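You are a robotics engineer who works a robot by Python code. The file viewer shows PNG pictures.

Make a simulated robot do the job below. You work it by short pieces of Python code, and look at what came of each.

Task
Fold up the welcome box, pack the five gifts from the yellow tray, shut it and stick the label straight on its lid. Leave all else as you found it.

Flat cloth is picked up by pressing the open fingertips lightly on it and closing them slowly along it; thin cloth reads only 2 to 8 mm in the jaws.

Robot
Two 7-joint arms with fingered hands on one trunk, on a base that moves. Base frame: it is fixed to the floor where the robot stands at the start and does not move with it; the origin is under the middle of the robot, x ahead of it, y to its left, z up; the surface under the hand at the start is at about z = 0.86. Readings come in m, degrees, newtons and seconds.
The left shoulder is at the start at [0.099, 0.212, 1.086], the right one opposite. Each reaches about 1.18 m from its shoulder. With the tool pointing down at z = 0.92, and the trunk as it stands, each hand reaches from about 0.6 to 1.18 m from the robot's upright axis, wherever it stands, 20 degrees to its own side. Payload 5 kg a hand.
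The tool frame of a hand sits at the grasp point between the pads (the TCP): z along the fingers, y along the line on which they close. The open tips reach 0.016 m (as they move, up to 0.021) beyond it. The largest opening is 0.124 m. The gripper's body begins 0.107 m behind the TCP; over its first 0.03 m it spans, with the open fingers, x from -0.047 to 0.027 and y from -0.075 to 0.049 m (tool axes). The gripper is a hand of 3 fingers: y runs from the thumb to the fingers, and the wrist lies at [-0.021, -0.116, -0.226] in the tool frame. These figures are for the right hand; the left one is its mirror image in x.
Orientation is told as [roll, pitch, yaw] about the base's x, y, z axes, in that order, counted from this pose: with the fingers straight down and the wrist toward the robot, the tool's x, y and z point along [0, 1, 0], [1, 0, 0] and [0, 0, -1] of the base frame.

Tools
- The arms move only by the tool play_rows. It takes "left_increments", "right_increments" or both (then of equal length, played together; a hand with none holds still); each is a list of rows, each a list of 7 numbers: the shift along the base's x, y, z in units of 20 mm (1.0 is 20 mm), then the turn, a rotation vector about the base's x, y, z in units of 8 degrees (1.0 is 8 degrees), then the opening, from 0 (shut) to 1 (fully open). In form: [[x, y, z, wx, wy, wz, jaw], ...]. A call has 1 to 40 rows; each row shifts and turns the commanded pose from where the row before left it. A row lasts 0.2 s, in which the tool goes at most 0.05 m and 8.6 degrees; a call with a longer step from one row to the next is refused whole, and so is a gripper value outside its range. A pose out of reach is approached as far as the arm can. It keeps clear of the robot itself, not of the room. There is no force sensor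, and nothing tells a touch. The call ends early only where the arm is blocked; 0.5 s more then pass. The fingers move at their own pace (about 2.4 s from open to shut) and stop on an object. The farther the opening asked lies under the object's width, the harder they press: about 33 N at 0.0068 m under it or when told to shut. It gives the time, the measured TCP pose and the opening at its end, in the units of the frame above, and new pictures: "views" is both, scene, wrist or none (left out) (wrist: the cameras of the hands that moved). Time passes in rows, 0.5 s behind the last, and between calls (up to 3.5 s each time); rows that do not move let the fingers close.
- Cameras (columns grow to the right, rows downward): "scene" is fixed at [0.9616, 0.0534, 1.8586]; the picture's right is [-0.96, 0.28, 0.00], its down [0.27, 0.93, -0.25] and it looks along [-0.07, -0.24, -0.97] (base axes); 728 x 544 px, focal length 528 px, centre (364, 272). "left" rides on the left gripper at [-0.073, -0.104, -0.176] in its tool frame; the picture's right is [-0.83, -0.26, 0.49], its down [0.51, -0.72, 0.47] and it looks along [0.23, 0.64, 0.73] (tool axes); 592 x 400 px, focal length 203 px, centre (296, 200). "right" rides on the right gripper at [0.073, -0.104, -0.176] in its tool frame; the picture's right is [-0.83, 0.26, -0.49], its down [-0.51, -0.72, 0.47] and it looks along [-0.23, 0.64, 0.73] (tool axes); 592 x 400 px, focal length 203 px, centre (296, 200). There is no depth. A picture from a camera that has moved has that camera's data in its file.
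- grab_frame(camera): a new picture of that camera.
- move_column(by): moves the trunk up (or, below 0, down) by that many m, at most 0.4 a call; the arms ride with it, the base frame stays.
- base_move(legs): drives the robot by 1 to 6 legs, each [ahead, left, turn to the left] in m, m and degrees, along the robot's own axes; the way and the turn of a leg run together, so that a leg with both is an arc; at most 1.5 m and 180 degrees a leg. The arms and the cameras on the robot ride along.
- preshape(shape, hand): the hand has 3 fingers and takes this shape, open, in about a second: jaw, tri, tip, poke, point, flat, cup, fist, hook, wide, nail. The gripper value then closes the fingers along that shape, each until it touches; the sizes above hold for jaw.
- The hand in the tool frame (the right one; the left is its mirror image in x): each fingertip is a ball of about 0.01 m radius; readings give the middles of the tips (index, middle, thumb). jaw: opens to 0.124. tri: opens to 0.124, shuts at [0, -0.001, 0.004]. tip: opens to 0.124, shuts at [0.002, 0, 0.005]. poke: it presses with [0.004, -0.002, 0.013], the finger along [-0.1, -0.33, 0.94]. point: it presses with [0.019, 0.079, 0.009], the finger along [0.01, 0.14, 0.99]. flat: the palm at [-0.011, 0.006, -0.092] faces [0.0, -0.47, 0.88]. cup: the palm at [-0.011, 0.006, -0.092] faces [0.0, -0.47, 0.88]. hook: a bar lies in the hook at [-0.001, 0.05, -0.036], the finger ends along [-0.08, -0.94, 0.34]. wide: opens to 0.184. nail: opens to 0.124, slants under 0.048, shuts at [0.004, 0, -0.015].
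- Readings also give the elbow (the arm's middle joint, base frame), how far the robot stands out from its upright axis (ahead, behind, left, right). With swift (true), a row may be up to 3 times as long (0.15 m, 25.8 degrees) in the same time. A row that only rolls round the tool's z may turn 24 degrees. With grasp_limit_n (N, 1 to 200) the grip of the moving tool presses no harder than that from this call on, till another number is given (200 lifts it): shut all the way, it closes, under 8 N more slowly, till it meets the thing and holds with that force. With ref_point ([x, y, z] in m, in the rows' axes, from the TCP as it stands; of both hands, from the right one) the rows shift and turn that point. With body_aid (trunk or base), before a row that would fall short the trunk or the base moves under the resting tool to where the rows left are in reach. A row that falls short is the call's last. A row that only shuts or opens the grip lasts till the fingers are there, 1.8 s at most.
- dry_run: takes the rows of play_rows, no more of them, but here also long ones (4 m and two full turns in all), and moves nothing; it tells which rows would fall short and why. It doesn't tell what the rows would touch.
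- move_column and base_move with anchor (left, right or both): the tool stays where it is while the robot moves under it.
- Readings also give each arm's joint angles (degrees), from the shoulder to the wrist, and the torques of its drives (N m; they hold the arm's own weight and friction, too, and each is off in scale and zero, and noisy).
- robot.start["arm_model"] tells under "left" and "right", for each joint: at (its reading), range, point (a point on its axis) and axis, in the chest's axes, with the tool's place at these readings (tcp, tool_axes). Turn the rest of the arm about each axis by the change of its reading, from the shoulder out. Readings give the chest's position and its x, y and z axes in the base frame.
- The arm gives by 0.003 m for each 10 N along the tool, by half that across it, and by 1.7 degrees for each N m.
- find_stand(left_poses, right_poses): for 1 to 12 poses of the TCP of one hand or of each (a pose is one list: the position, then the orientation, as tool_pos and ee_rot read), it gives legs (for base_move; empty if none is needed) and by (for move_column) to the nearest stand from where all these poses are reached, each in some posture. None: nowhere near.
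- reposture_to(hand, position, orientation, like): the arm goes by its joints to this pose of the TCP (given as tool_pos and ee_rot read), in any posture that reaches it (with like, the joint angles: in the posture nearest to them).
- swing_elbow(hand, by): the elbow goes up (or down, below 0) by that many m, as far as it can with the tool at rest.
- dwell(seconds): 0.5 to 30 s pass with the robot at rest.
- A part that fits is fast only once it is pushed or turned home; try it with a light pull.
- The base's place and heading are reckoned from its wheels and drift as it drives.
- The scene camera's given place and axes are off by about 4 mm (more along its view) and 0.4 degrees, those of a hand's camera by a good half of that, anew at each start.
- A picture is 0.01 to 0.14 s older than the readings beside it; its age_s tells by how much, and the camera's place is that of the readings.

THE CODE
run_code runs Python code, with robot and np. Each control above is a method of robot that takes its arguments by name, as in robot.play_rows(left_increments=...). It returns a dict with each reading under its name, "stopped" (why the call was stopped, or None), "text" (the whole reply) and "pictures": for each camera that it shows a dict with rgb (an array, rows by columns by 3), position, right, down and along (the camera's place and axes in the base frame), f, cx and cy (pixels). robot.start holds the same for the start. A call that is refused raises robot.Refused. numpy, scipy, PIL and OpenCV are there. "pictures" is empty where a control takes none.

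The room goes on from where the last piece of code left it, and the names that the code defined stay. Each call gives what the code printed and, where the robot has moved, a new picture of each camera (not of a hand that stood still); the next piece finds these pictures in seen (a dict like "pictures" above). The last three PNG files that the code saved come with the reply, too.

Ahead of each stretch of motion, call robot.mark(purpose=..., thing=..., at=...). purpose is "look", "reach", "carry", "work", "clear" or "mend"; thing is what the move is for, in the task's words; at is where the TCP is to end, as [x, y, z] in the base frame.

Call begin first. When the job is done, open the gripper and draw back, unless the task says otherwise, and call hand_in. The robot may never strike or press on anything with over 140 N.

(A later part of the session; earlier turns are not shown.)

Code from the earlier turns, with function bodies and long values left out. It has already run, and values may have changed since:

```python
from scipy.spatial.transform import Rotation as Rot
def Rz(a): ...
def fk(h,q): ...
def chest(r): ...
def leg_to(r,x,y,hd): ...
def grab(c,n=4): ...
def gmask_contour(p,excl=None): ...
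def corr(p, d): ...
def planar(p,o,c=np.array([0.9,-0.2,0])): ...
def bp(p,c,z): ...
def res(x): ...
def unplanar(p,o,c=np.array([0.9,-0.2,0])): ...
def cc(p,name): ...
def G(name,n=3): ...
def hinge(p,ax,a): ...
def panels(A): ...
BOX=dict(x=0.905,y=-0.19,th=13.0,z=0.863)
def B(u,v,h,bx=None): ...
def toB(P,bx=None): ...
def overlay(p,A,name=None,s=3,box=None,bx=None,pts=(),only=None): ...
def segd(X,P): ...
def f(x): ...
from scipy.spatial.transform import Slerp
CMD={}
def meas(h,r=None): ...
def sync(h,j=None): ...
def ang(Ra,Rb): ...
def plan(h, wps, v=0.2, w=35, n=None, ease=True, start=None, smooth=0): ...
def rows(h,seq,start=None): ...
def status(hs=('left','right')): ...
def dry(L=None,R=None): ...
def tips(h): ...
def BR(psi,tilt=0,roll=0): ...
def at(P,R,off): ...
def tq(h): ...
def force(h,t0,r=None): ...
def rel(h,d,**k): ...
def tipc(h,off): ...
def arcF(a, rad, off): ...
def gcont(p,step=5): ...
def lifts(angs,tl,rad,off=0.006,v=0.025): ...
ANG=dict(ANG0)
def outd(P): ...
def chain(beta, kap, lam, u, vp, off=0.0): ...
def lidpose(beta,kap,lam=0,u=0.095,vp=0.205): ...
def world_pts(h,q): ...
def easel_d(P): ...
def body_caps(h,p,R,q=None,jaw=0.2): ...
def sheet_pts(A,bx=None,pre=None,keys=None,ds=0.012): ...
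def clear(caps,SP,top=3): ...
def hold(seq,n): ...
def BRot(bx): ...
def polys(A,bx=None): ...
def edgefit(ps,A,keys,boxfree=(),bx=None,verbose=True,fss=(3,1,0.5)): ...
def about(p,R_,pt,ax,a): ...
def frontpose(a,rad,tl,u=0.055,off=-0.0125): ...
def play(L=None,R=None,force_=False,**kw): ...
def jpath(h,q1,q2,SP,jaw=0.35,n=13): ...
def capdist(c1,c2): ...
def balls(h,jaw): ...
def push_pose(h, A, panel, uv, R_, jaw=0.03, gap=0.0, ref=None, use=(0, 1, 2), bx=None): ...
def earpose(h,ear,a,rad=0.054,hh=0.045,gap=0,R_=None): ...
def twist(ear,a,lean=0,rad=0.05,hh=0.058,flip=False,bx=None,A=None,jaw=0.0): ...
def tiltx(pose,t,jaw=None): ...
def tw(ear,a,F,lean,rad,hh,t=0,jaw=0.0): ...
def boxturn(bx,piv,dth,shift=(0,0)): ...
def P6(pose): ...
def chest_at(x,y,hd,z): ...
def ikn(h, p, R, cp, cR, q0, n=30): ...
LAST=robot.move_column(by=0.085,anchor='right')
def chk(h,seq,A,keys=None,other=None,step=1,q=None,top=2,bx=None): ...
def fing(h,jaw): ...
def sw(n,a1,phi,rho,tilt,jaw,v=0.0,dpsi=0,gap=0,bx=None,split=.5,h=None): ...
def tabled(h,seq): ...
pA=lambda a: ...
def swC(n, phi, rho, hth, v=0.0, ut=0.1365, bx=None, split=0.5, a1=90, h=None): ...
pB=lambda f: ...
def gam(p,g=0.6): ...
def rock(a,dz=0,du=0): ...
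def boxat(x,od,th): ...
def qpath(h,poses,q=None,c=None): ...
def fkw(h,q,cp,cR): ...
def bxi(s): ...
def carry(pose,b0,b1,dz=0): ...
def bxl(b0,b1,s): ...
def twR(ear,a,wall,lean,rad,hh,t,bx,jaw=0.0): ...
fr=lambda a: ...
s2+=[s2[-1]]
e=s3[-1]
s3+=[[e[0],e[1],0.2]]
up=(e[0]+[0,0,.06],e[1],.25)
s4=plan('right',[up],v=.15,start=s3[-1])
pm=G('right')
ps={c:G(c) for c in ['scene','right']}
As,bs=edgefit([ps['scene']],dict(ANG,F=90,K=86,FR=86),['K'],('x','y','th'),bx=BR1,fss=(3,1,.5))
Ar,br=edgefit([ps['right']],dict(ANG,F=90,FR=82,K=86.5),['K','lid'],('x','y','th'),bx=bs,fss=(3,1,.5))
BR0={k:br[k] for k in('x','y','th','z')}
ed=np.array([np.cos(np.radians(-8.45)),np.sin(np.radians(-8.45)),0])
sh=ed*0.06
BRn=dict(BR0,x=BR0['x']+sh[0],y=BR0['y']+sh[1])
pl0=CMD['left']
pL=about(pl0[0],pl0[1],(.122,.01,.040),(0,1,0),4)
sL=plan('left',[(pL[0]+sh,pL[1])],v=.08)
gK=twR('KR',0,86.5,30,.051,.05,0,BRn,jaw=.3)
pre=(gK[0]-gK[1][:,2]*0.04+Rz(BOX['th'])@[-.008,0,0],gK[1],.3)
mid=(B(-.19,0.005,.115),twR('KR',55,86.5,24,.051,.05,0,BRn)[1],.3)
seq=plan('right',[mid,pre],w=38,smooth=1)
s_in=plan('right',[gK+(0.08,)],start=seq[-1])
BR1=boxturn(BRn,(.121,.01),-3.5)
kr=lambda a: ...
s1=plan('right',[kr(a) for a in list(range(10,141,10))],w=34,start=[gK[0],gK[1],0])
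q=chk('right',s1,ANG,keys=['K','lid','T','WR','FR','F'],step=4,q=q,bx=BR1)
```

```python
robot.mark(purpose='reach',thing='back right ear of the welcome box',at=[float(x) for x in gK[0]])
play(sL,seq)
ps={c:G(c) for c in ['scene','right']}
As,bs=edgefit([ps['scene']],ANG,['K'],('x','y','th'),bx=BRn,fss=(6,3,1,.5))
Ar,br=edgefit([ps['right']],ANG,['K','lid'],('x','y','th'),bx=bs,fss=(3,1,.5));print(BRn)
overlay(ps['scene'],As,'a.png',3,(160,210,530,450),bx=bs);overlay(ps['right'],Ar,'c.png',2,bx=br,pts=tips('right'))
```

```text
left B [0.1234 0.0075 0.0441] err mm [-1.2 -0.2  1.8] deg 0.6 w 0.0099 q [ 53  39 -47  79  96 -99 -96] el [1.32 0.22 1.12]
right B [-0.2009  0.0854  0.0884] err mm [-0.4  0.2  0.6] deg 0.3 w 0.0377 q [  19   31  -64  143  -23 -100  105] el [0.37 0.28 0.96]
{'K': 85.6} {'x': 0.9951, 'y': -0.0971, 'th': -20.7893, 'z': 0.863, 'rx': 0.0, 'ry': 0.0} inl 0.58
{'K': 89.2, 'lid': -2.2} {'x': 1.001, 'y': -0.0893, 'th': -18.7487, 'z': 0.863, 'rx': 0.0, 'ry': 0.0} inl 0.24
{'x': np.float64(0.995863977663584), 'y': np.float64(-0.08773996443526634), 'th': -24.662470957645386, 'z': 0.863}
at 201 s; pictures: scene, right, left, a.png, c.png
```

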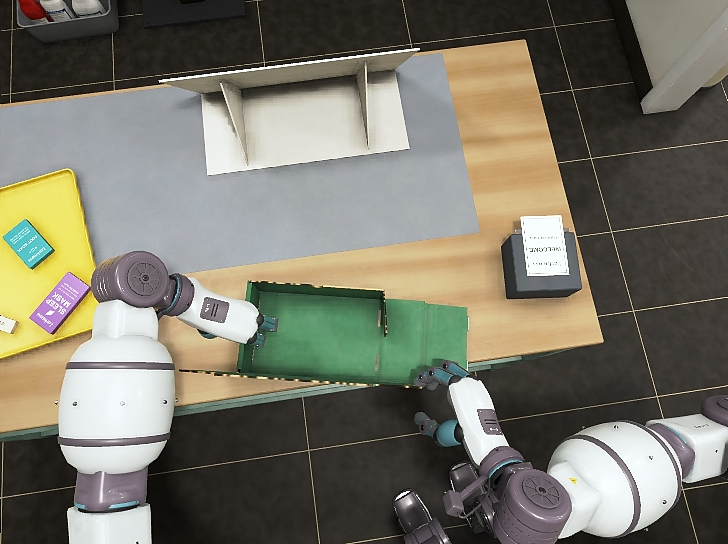

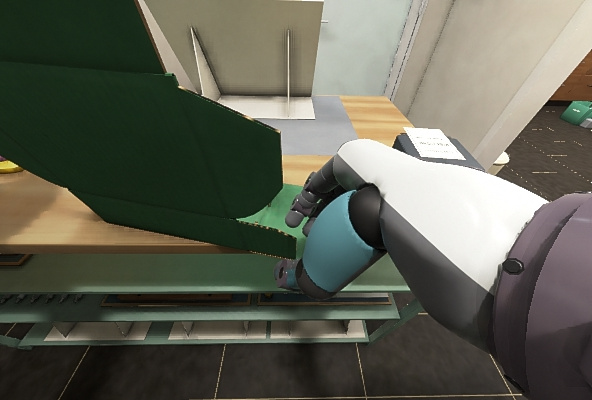

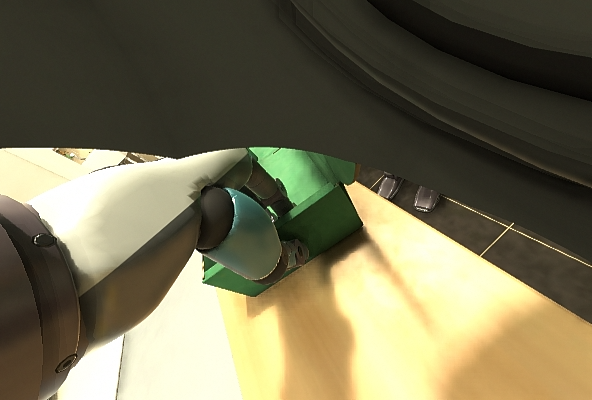

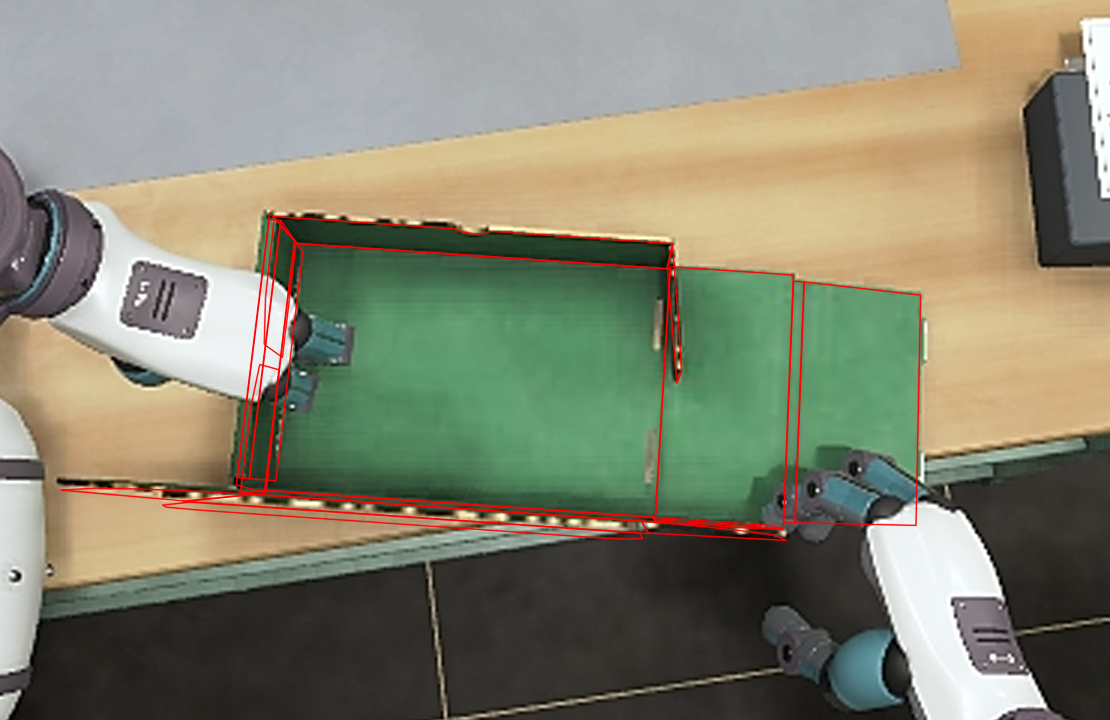

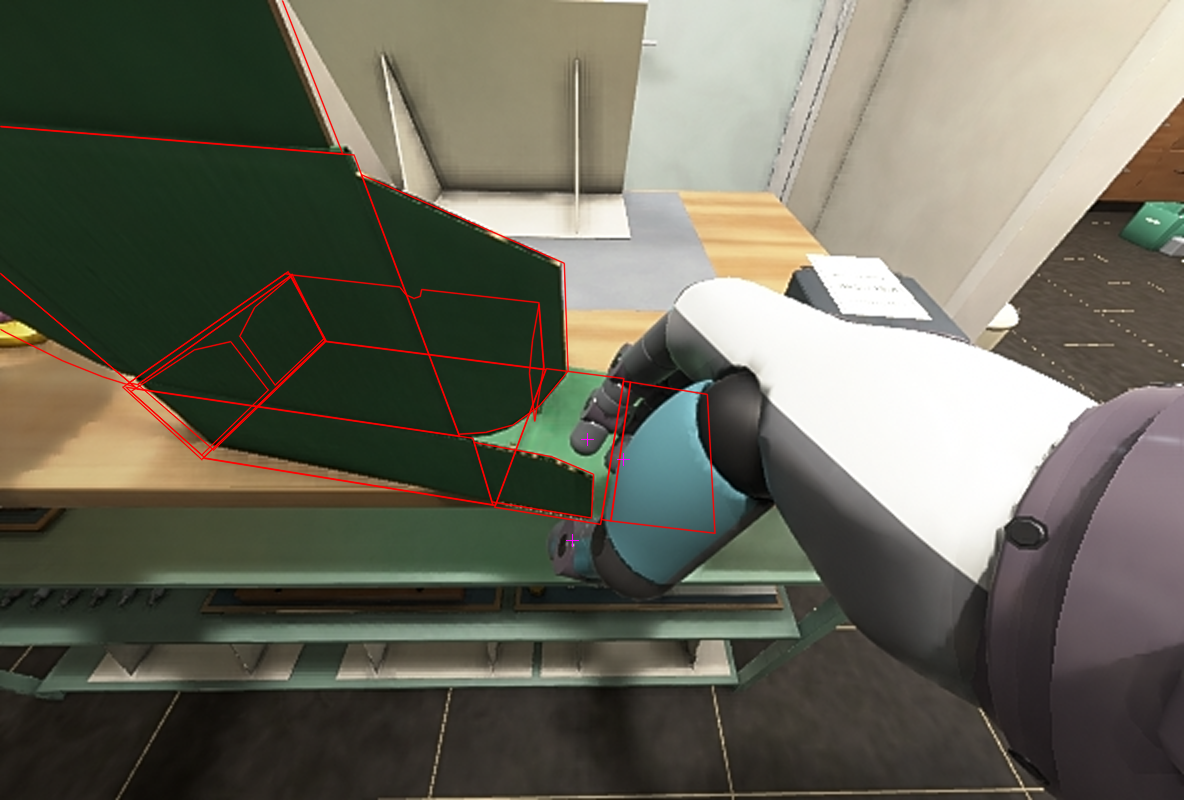

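```python
Ar,br=edgefit([ps['right']],dict(ANG,K=86.5,lid=0.5),[],('x','y','th'),bx=bs,fss=(3,1,.5))
overlay(ps['right'],Ar,'c.png',2,bx=br,pts=tips('right'))
BRn={k:(br[k]+bs[k])/2 for k in('x','y','th','z')};BOX.update(BRn);print(BRn)
gK=twR('KR',0,86.5,30,.051,.05,0,BRn,jaw=.3)
pre=(gK[0]-gK[1][:,2]*0.025,gK[1],.3)
s_in=plan('right',[pre,gK+(0.08,)],v=.12,smooth=1)
q=chk('right',s_in,ANG,keys=['K','lid','T','WR','FR','F','KR'],step=1)
BR1=boxturn(BRn,(.121,.01),-28.5-BRn['th'])
kr=lambda a:twR('KR',a,87,30,.051,.05,0,bxl(BRn,BR1,min(1,a/90)))
g0=[gK[0],gK[1],0.]
s1=plan('right',[kr(a) for a in list(range(10,101,10))],w=34,start=g0)
print(dry(None,s_in+s1))
```

```text
{} {'x': 1.0003, 'y': -0.0925, 'th': -18.7285, 'z': 0.863, 'rx': 0.0, 'ry': 0.0} inl 0.23
{'x': 0.9977001751799577, 'y': -0.09478627809278482, 'th': -19.758905956450143, 'z': 0.863}
0 [-0.193  0.101  0.084] [ 19  32 -64 142 -22 -98 105] 0.0 [(0.028, 'hand', 'WR'), (0.031, 'idx1', 'WR')] (0.271, 'idx1', 'hand') low 0.035 eas 0.51
1 [-0.187  0.092  0.077] [ 20  34 -63 141 -18 -94 104] 0.0 [(0.023, 'hand', 'WR'), (0.034, 'idx1', 'WR')] (0.262, 'idx1', 'hand') low 0.043 eas 0.5
2 [-0.181  0.085  0.067] [ 21  34 -63 140 -18 -92 104] 0.0 [(0.018, 'hand', 'WR'), (0.035, 'idx1', 'WR')] (0.254, 'idx1', 'hand') low 0.045 eas 0.49
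3 [-0.175  0.084  0.058] [ 21  34 -63 138 -18 -91 104] 0.0 [(0.015, 'hand', 'WR'), (0.034, 'idx1', 'WR')] (0.25, 'idx1', 'hand') low 0.044 eas 0.49
4 [-0.172  0.083  0.053] [ 21  33 -63 137 -18 -90 104] 0.0 [(0.014, 'hand', 'WR'), (0.033, 'idx1', 'WR')] (0.247, 'idx1', 'hand') low 0.042 eas 0.49
every row is in reach
right fingertips at the last pose, as now bent (base frame): [[0.949, 0.002, 0.918], [0.942, -0.019, 0.907], [0.891, 0.012, 0.916]]
at 201 s; pictures: scene, c.png
```

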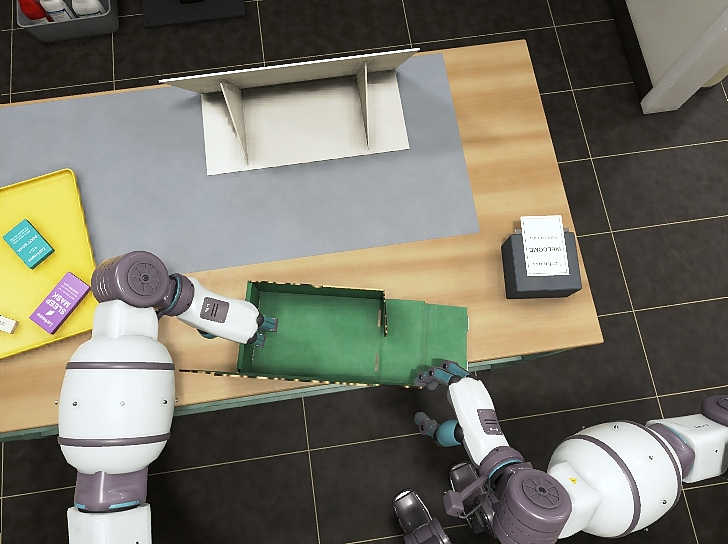

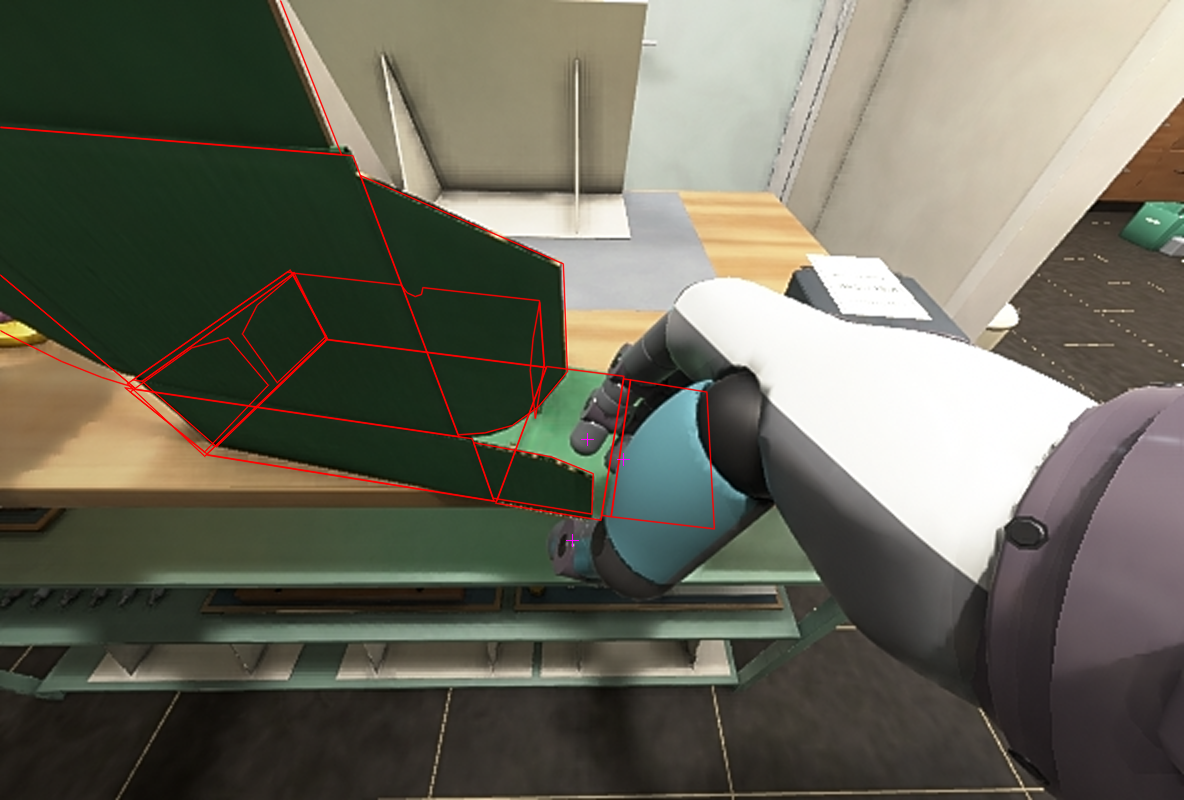

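```python
BRn={k:bs[k] for k in('x','y','th','z')};BOX.update(BRn)
gK=twR('KR',0,86.5,30,.051,.05,0,BRn,jaw=.3)
pre=(gK[0]-gK[1][:,2]*0.028,gK[1],.3)
s_in=plan('right',[pre,gK+(0.08,)],v=.1,smooth=0)
BR1=boxturn(BRn,(.121,.01),-28.5-BRn['th'])
kr=lambda a:twR('KR',a,87,30,.051,.05,0,bxl(BRn,BR1,min(1,a/90)))
g0=[gK[0],gK[1],0.]
s1=plan('right',[kr(a) for a in list(range(10,101,10))],w=34,start=g0)
play(None,s_in)
robot.mark(purpose='work',thing='back right ear of the welcome box',at=[float(x) for x in kr(140)[0]])
play(None,[g0,g0]+s1,grasp_limit_n=28)
ps={c:G(c) for c in ['scene','right']}
As,bs=edgefit([ps['scene']],dict(ANG,KR=95),['K'],('x','y','th'),bx=BR1,fss=(6,3,1,.5))
Ar,br=edgefit([ps['right']],dict(ANG,KR=95),['K','lid','KR'],('x','y','th'),bx=bs,fss=(3,1,.5));print(BR1)
overlay(ps['scene'],As,'a.png',3,(160,210,530,450),bx=bs);overlay(ps['right'],Ar,'c.png',2,bx=br,pts=tips('right'))
```

```text
right B [-0.1734  0.082   0.0541] err mm [-1.3 -0.8  0.8] deg 0.2 w 0.0377 q [ 20  32 -63 137 -19 -92 105] el [0.37 0.27 0.97]
right B [-0.1086  0.0586  0.0566] err mm [-1.9 -0.7  0.5] deg 0.2 w 0.0002 q [ 65  40 -83 110  86 -46   5] el [0.35 0.04 1.17]
{'K': 86.7} {'x': 0.9987, 'y': -0.0823, 'th': -28.3797, 'z': 0.863, 'rx': 0.0, 'ry': 0.0} inl 0.64
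{'K': 86.8, 'lid': -2.6, 'KR': 94.0} {'x': 0.9988, 'y': -0.0804, 'th': -28.8696, 'z': 0.863, 'rx': 0.0, 'ry': 0.0} inl 0.26
{'x': 1.0007006707095696, 'y': -0.08170775580899334, 'th': -28.5, 'z': 0.863}
at 209 s; pictures: scene, right, a.png, c.png
```

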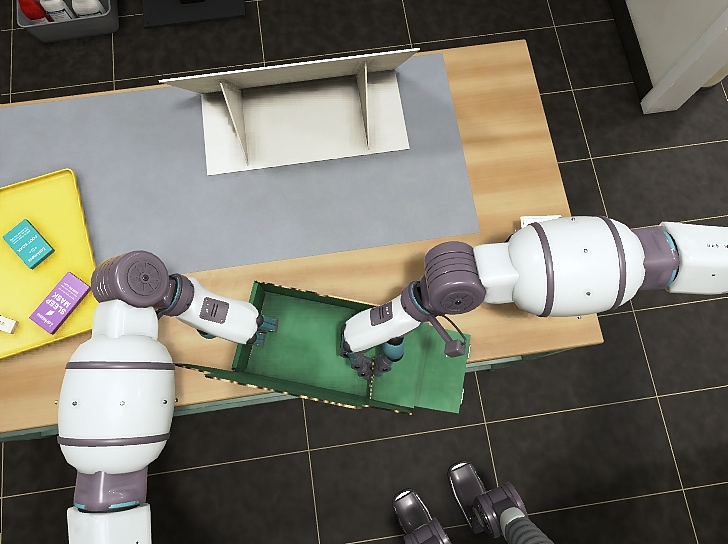

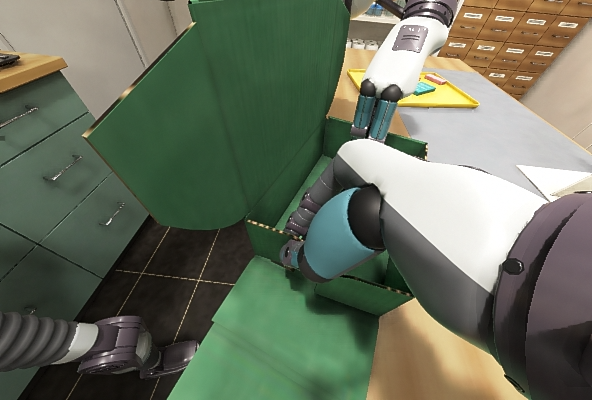

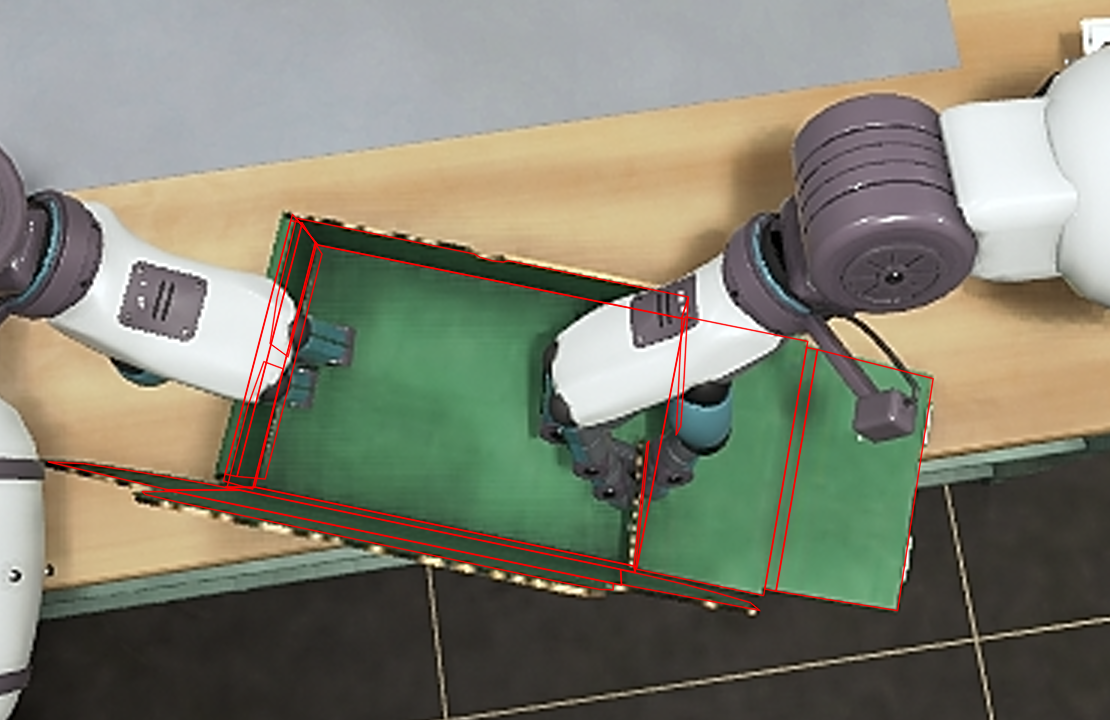

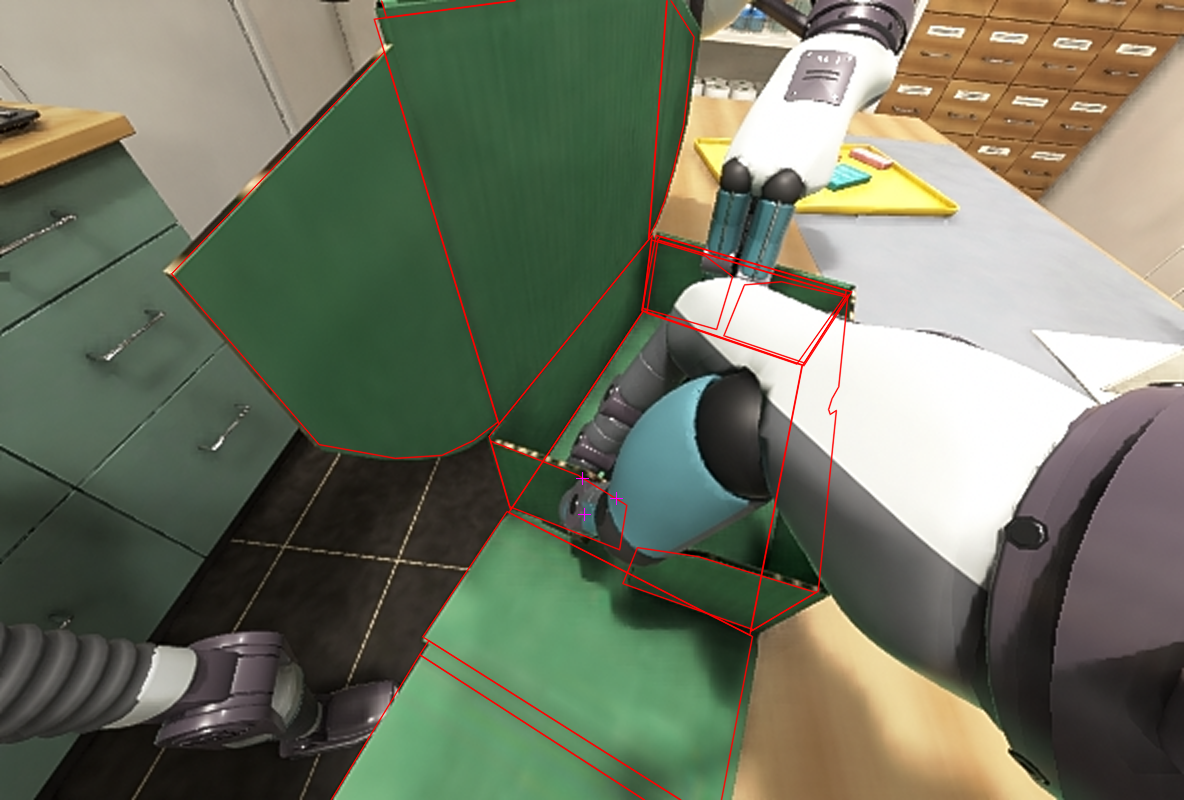

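```python
BR1=dict(x=.9995,y=-.0815,th=-28.6,z=.863);BOX.update(BR1)
kr=lambda a:twR('KR',a,87,30,.051,.05,0,BR1)
s2=plan('right',[kr(a) for a in (110,120,130,139)],w=34);s2+=[s2[-1]]
q=chk('right',s2,ANG,keys=['K','lid','T','WR','F'],step=3)
s3=plan('right',[kr(a) for a in (125,112,100,93)],w=40,start=s2[-1])
e=s3[-1];s3+=[[e[0],e[1],0.16]]
up=(e[0]-e[1][:,2]*0.035+[0,0,.025],e[1],0.16)
s4=plan('right',[up],v=.15,start=s3[-1])
robot.mark(purpose='work',thing='back right ear of the welcome box',at=[float(x) for x in s2[-1][0]])
play(None,s2)
robot.mark(purpose='clear',thing='back right ear of the welcome box',at=[float(x) for x in up[0]])
play(None,s3+s4)
ps={c:G(c) for c in ['scene','right']}
As,bs=edgefit([ps['scene']],dict(ANG,KR=85),['K','lid'],('x','y','th'),bx=BR1,fss=(6,3,1,.5))
Ar,br=edgefit([ps['right']],dict(ANG,KR=85),['K','lid'],('x','y','th'),bx=bs,fss=(3,1,.5))
overlay(ps['scene'],As,'a.png',3,(160,210,530,450),bx=bs);overlay(ps['right'],Ar,'c.png',2,bx=br,pts=tips('right'))
```

```text
0 [-0.109  0.029  0.056] [ 65  40 -83 109  88 -47   2] 0.0 [(0.043, 'idx1', 'lid'), (0.044, 'idx1', 'K')] (0.124, 'hand', 'hand') low 0.07 eas 0.33
3 [-0.095  0.035  0.056] [ 67  32 -82 100 100 -59 -18] 0.0 [(0.028, 'idx1', 'lid'), (0.031, 'idx1', 'K')] (0.096, 'hand', 'hand') low 0.069 eas 0.29
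6 [-0.082  0.044  0.055] [ 69  25 -83  91 106 -71 -33] 0.0 [(0.01, 'idx1', 'lid'), (0.011, 'idx1', 'K')] (0.077, 'hand', 'hand') low 0.068 eas 0.27
8 [-0.08   0.045  0.055] [ 69  24 -83  91 106 -72 -34] 0.0 [(0.008, 'idx1', 'lid'), (0.009, 'idx1', 'K')] (0.076, 'hand', 'hand') low 0.067 eas 0.27
right B [-0.0798  0.0442  0.055 ] err mm [ 0.  -1.4 -0.3] deg 0.3 w 0.0002 q [ 69  24 -83  90 106 -72 -34] el [ 0.48 -0.01  1.16]
right B [-0.1188  0.0118  0.1116] err mm [-1.7  0.1 -0.7] deg 0.2 w 0.0186 q [ 68  44 -81 116  82 -46  17] el [0.32 0.05 1.2 ]
{'K': 86.1, 'lid': 1.3} {'x': 0.9955, 'y': -0.0972, 'th': -21.2079, 'z': 0.863, 'rx': 0.0, 'ry': 0.0} inl 0.44
{'K': 85.2, 'lid': 1.9} {'x': 0.9933, 'y': -0.0964, 'th': -20.9501, 'z': 0.863, 'rx': 0.0, 'ry': 0.0} inl 0.3
at 214 s; pictures: scene, right, a.png, c.png
```

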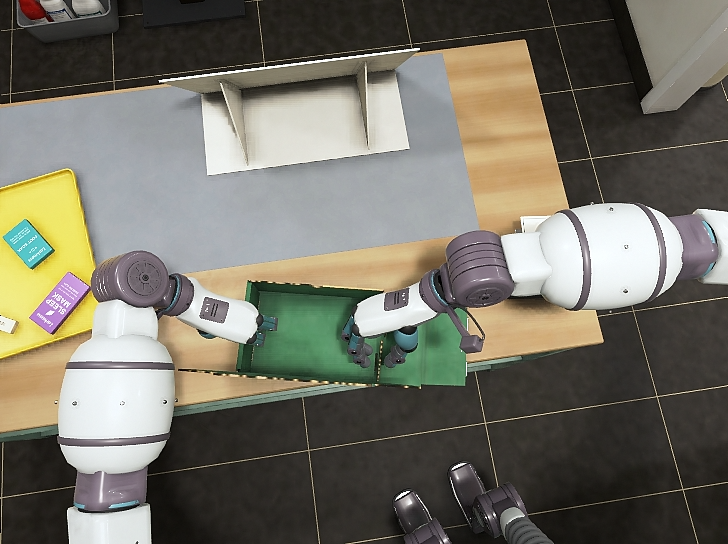

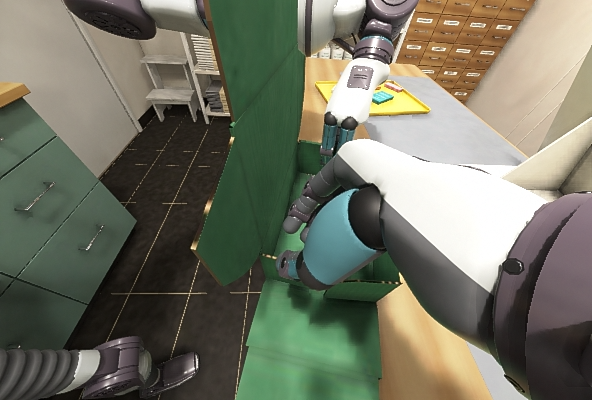

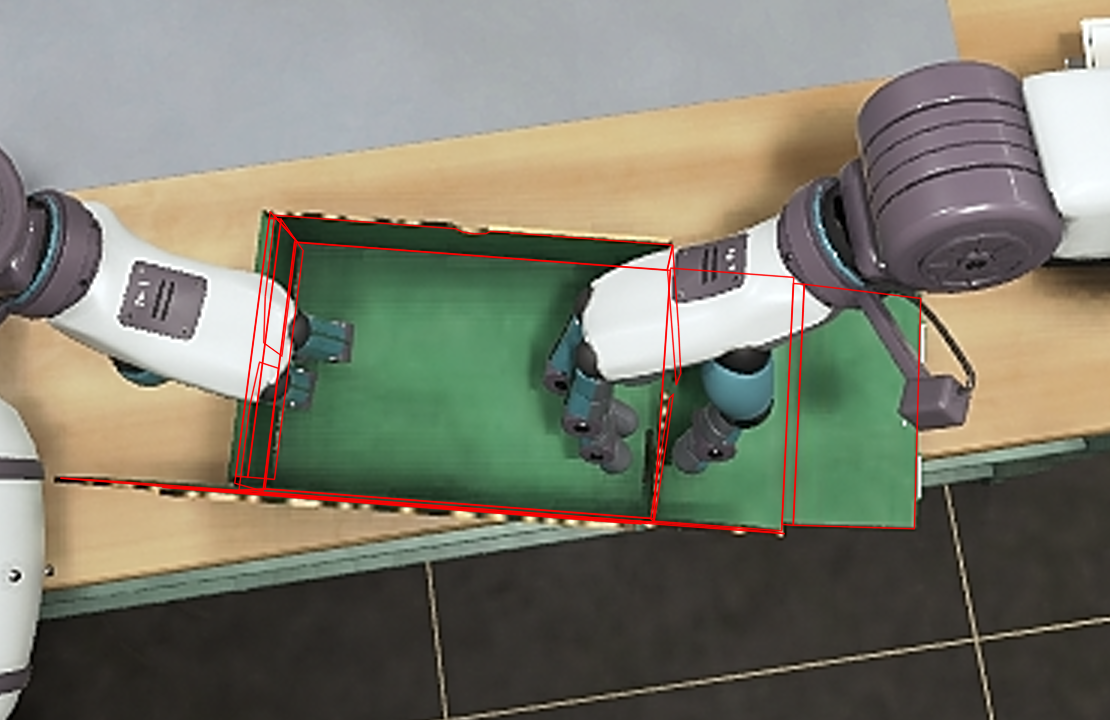

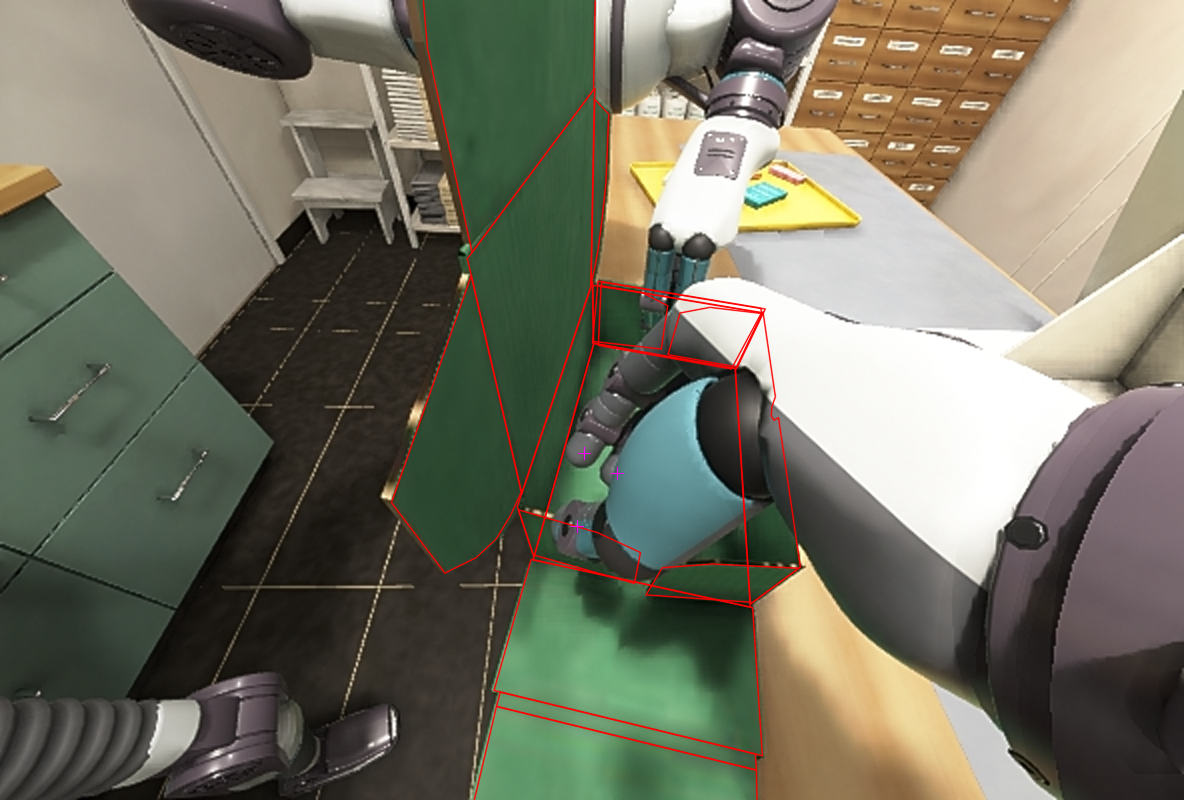

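```python
Bc=dict(x=.9945,y=-.0968,th=-21.1,z=.863);BOX.update(Bc);ANG.update(KR=86,FR=82,K=86,lid=1)
sh=np.array([-.045,.034,0])
Bn=boxturn(Bc,(.121,.01),-3,sh[:2])
pl1=carry(CMD['left'],Bc,Bn)
print([round(outd(B(u,v,0,Bn)),3) for u,v in[(0,0),(-.02,.035),(-.263,.0725),(-.263,.03),(-.263,0)]])
sL=plan('left',[pl1],v=.06)
BOX.update(Bn);uu=Rz(BOX['th'])@np.array([1.,0,0])
def pR(a,gap=0):
    k=np.clip(1-a/60,0,1)
    return sw('R',a,0,.055,75-15*a/90,.1+.3*a/90,.008+.03*np.clip(1-a/75,0,1),-20*k,gap)
st=pR(0,.03);Rm=Slerp([0,1],Rot.from_matrix([CMD['right'][1],st[1]]))
app=plan('right',[(B(-.19,.01,.115),Rm(.25).as_matrix(),.1),(B(-.318,.045,.07),Rm(.7).as_matrix(),.1),(st[0]-uu*.068+[0,0,.005],Rm(.97).as_matrix(),.1),st],v=.2,w=38,smooth=2)
lift=plan('right',[pR(a) for a in range(0,81,10)]+[pR(88)],v=.1,start=app[-1])
q=chk('right',app,ANG,keys=['K','lid','T','WR','FR','KR','R1','R3'],step=2)
q=chk('right',lift,ANG,keys=['K','lid','T','WR','FR','KR'],step=2,q=q)
chk('left',sL[-1:],ANG,keys=['WL','T'])
print(dry(sL,app+lift),tabled('right',app+lift))
```

```text
[np.float64(-0.056), np.float64(-0.017), np.float64(0.084), np.float64(0.043), np.float64(0.015)]
0 [-0.078  0.018  0.113] [ 67  47 -81 118  81 -44  16] 0.0 [(0.062, 'thumb1', 'KR'), (0.065, 'thumb1', 'FR')] (0.156, 'mid1', 'hand') low 0.128 eas 0.35
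2 [-0.135  0.014  0.114] [ 61  58 -80 127  70 -34  18] 0.0 [(0.065, 'mid1', 'FR'), (0.067, 'thumb1', 'WR')] (0.222, 'idx1', 'hand') low 0.129 eas 0.4
4 [-0.199  0.015  0.109] [ 48  69 -75 134  51 -19  24] 0.0 [(0.065, 'idx1', 'WR'), (0.077, 'hand', 'WR')] (0.297, 'idx1', 'hand') low 0.118 eas 0.46
6 [-0.25   0.026  0.094] [  1  71 -38 136  25  -6  31] 0.0 [(0.074, 'idx1', 'WR'), (0.092, 'thumb1', 'R3')] (0.358, 'idx1', 'hand') low 0.094 eas 0.5
8 [-0.296  0.039  0.074] [-29  61 -15 133  19  11  21] 0.0 [(0.083, 'thumb1', 'R3'), (0.11, 'mid1', 'R3')] (0.415, 'idx1', 'hand') low 0.063 eas 0.55
10 [-0.324  0.044  0.026] [-33  51 -16 122  14  32  13] 0.0 [(0.074, 'thumb1', 'R3'), (0.078, 'idx1', 'R3')] (0.458, 'idx1', 'hand') low -0.009 eas 0.6
12 [-0.323  0.044 -0.035] [-28  39 -21 106  10  51   9] 0.0 [(0.047, 'idx1', 'R3'), (0.054, 'mid1', 'R3')] (0.472, 'idx1', 'idx1') low -0.123 eas 0.63
14 [-0.286  0.044 -0.055] [-23  34 -24 101   8  53   8] 0.0 [(0.013, 'idx1', 'R3'), (0.02, 'mid1', 'R3')] (0.441, 'idx1', 'idx1') low -0.154 eas 0.63
15 [-0.27   0.044 -0.056] [-21  33 -24 101   7  52   8] 0.0 [(0.002, 'idx1', 'R3'), (0.008, 'mid1', 'R3')] (0.426, 'idx1', 'idx1') low -0.157 eas 0.62
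0 [-0.27   0.044 -0.052] [-22  33 -24 102   7  52   8] 0.0 [(0.156, 'idx1', 'KR'), (0.159, 'idx1', 'K')] (0.425, 'idx1', 'idx1') low -0.152 eas 0.62
2 [-0.271  0.043 -0.018] [-23  36 -23 107   8  48   8] 0.0 [(0.145, 'idx1', 'WR'), (0.156, 'idx1', 'KR')] (0.419, 'idx1', 'idx1') low -0.116 eas 0.6
4 [-0.268  0.036  0.02 ] [-22  43 -23 113   9  42  13] 0.0 [(0.123, 'idx1', 'WR'), (0.136, 'mid1', 'WR')] (0.411, 'idx1', 'hand') low -0.066 eas 0.58
6 [-0.254  0.028  0.055] [-19  49 -24 118   9  36  18] 0.0 [(0.095, 'idx1', 'WR'), (0.111, 'mid1', 'WR')] (0.389, 'idx1', 'hand') low -0.018 eas 0.55
8 [-0.23   0.02   0.084] [-11  53 -29 121   8  31  24] 0.0 [(0.072, 'idx1', 'WR'), (0.091, 'mid1', 'WR')] (0.359, 'mid1', 'hand') low 0.024 eas 0.51
10 [-0.197  0.013  0.105] [ -4  55 -33 123   7  24  28] 0.0 [(0.058, 'idx1', 'WR'), (0.082, 'mid1', 'WR')] (0.323, 'mid1', 'hand') low 0.056 eas 0.49
12 [-0.165  0.012  0.113] [  2  53 -37 124   6  17  30] 0.0 [(0.056, 'idx1', 'WR'), (0.064, 'hand', 'WR')] (0.288, 'mid1', 'hand') low 0.075 eas 0.47
13 [-0.16   0.011  0.114] [  3  53 -37 125   6  16  30] 0.0 [(0.056, 'idx1', 'WR'), (0.061, 'hand', 'WR')] (0.283, 'mid1', 'hand') low 0.076 eas 0.47
0 [0.123 0.009 0.042] [ 51  40 -48  86  96 -98 -93] 0.0 [(0.017, 'fore', 'WL'), (0.038, 'fore2', 'WL')] (0.088, 'hand', 'idx1') low 0.066 eas 0.29
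every row is in reach
left fingertips at the last pose, as now bent (base frame): [[1.058, -0.086, 0.904], [1.048, -0.108, 0.908], [1.076, -0.103, 0.905]]
right fingertips at the last pose, as now bent (base frame): [[0.825, 0.02, 0.991], [0.816, -0.001, 0.991], [0.803, 0.022, 0.956]] (np.float64(0.03), 't1')
at 214 s; pictures: scene
```

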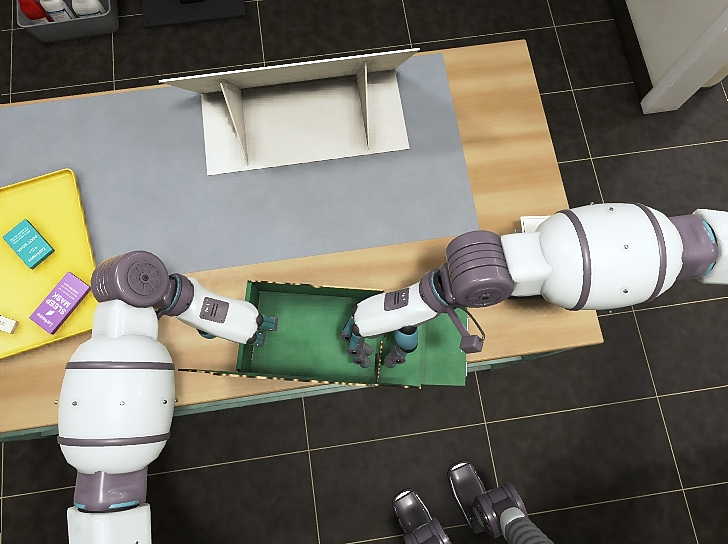

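```python
vr=0.008
pBr=lambda f:sw('R',90,f,.055-.005*f/90,60-20*f/60,.4+.08*f/60,vr)
roll=plan('right',[pBr(f) for f in (0,15,30,45,60)]+[swC('R',f,r,hh,vr,ut=.137) for f,r,hh in [(75,.051,.058),(90,.05,.052),(105,.05,.048),(120,.05,.045),(135,.05,.041),(150,.05,.037)]],v=.08,w=25,start=lift[-1])
print(dry(sL,app+lift+roll))
q=np.array(LAST['right_joint angles']);cp,cR=chest(LAST)
for i,(p,R_,j) in enumerate(app+lift+roll):
    q,e=ikn('right',p,R_,cp,cR,q)
    if i%4==0: print(i,q.round(),world_pts('right',q)[2][3].round(2),world_pts('right',q)[2][5].round(2))
```

```text
every row is in reach
left fingertips at the last pose, as now bent (base frame): [[1.058, -0.086, 0.904], [1.048, -0.108, 0.908], [1.076, -0.103, 0.905]]
right fingertips at the last pose, as now bent (base frame): [[0.879, -0.003, 0.905], [0.868, -0.024, 0.905], [0.838, 0.006, 0.9]]
0 [ 67.  47. -81. 118.  81. -44.  16.] [0.3  0.06 1.2 ] [ 0.73 -0.06  1.17]
4 [ 48.  69. -75. 134.  51. -19.  24.] [0.17 0.21 1.23] [0.57 0.07 1.12]
8 [-29.  61. -15. 133.  19.  11.  21.] [0.15 0.46 1.16] [0.48 0.21 1.  ]
12 [-28.  39. -21. 106.  10.  51.   9.] [0.26 0.56 1.05] [0.48 0.27 0.79]
16 [-22.  33. -24. 102.   7.  52.   8.] [0.31 0.54 1.  ] [0.53 0.25 0.76]
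20 [-22.  43. -23. 113.   9.  42.  13.] [0.25 0.52 1.05] [0.51 0.22 0.84]
24 [-11.  53. -29. 121.   8.  31.  24.] [0.2  0.42 1.08] [0.51 0.15 0.93]
28 [  2.  53. -37. 124.   6.  17.  30.] [0.21 0.36 1.07] [0.57 0.1  0.99]
32 [ 12.  55. -45. 128.   6.   4.  33.] [0.21 0.31 1.08] [0.6  0.09 1.02]
36 [ 32.  55. -63. 128.  14. -15.  32.] [0.23 0.22 1.11] [0.64 0.07 1.06]
40 [ 48.  52. -75. 129.  30. -37.  26.] [0.26 0.14 1.13] [0.69 0.05 1.1 ]
at 214 s; pictures: scene
```

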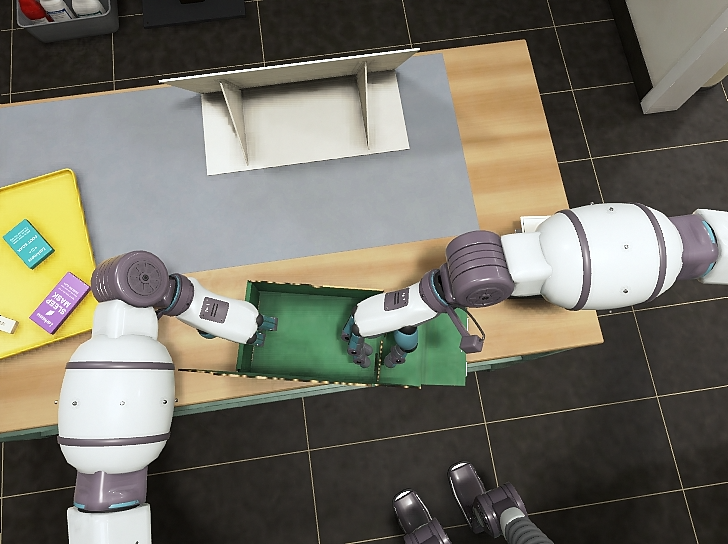

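```python
robot.mark(purpose='reach',thing='right side panel of the welcome box',at=[float(x) for x in st[0]])
play(sL,app[:10])
ps={c:G(c) for c in ['scene','right']}
As,bs=edgefit([ps['scene']],ANG,['K','lid'],('x','y','th'),bx=Bn,fss=(6,3,1,.5))
Ar,br=edgefit([ps['right']],ANG,['K','lid'],('x','y','th'),bx=bs,fss=(3,1,.5));print(Bn)
overlay(ps['scene'],As,'a.png',3,(190,230,560,470),bx=bs);overlay(ps['right'],Ar,'c.png',2,bx=br,pts=tips('right'))
```

```text
left B [0.1211 0.0073 0.0439] err mm [-2.2 -1.4  1.6] deg 0.6 w 0.0097 q [ 51  40 -47  87  96 -98 -92] el [1.32 0.23 1.11]
right B [-0.3136  0.0411  0.0542] err mm [-1.  -1.4 -0.6] deg 0.1 w 0.0108 q [-35  51 -10 128   1  21  30] el [0.19 0.53 1.13]
{'K': 87.1, 'lid': -0.1} {'x': 0.952, 'y': -0.0568, 'th': -23.8541, 'z': 0.863, 'rx': 0.0, 'ry': 0.0} inl 0.66
{'K': 85.7, 'lid': 1.0} {'x': 0.9579, 'y': -0.0581, 'th': -23.8536, 'z': 0.863, 'rx': 0.0, 'ry': 0.0} inl 0.32
{'x': 0.9514511057460727, 'y': -0.05675043450045415, 'th': -24.1, 'z': 0.863}
at 218 s; pictures: scene, right, left, a.png, c.png
```

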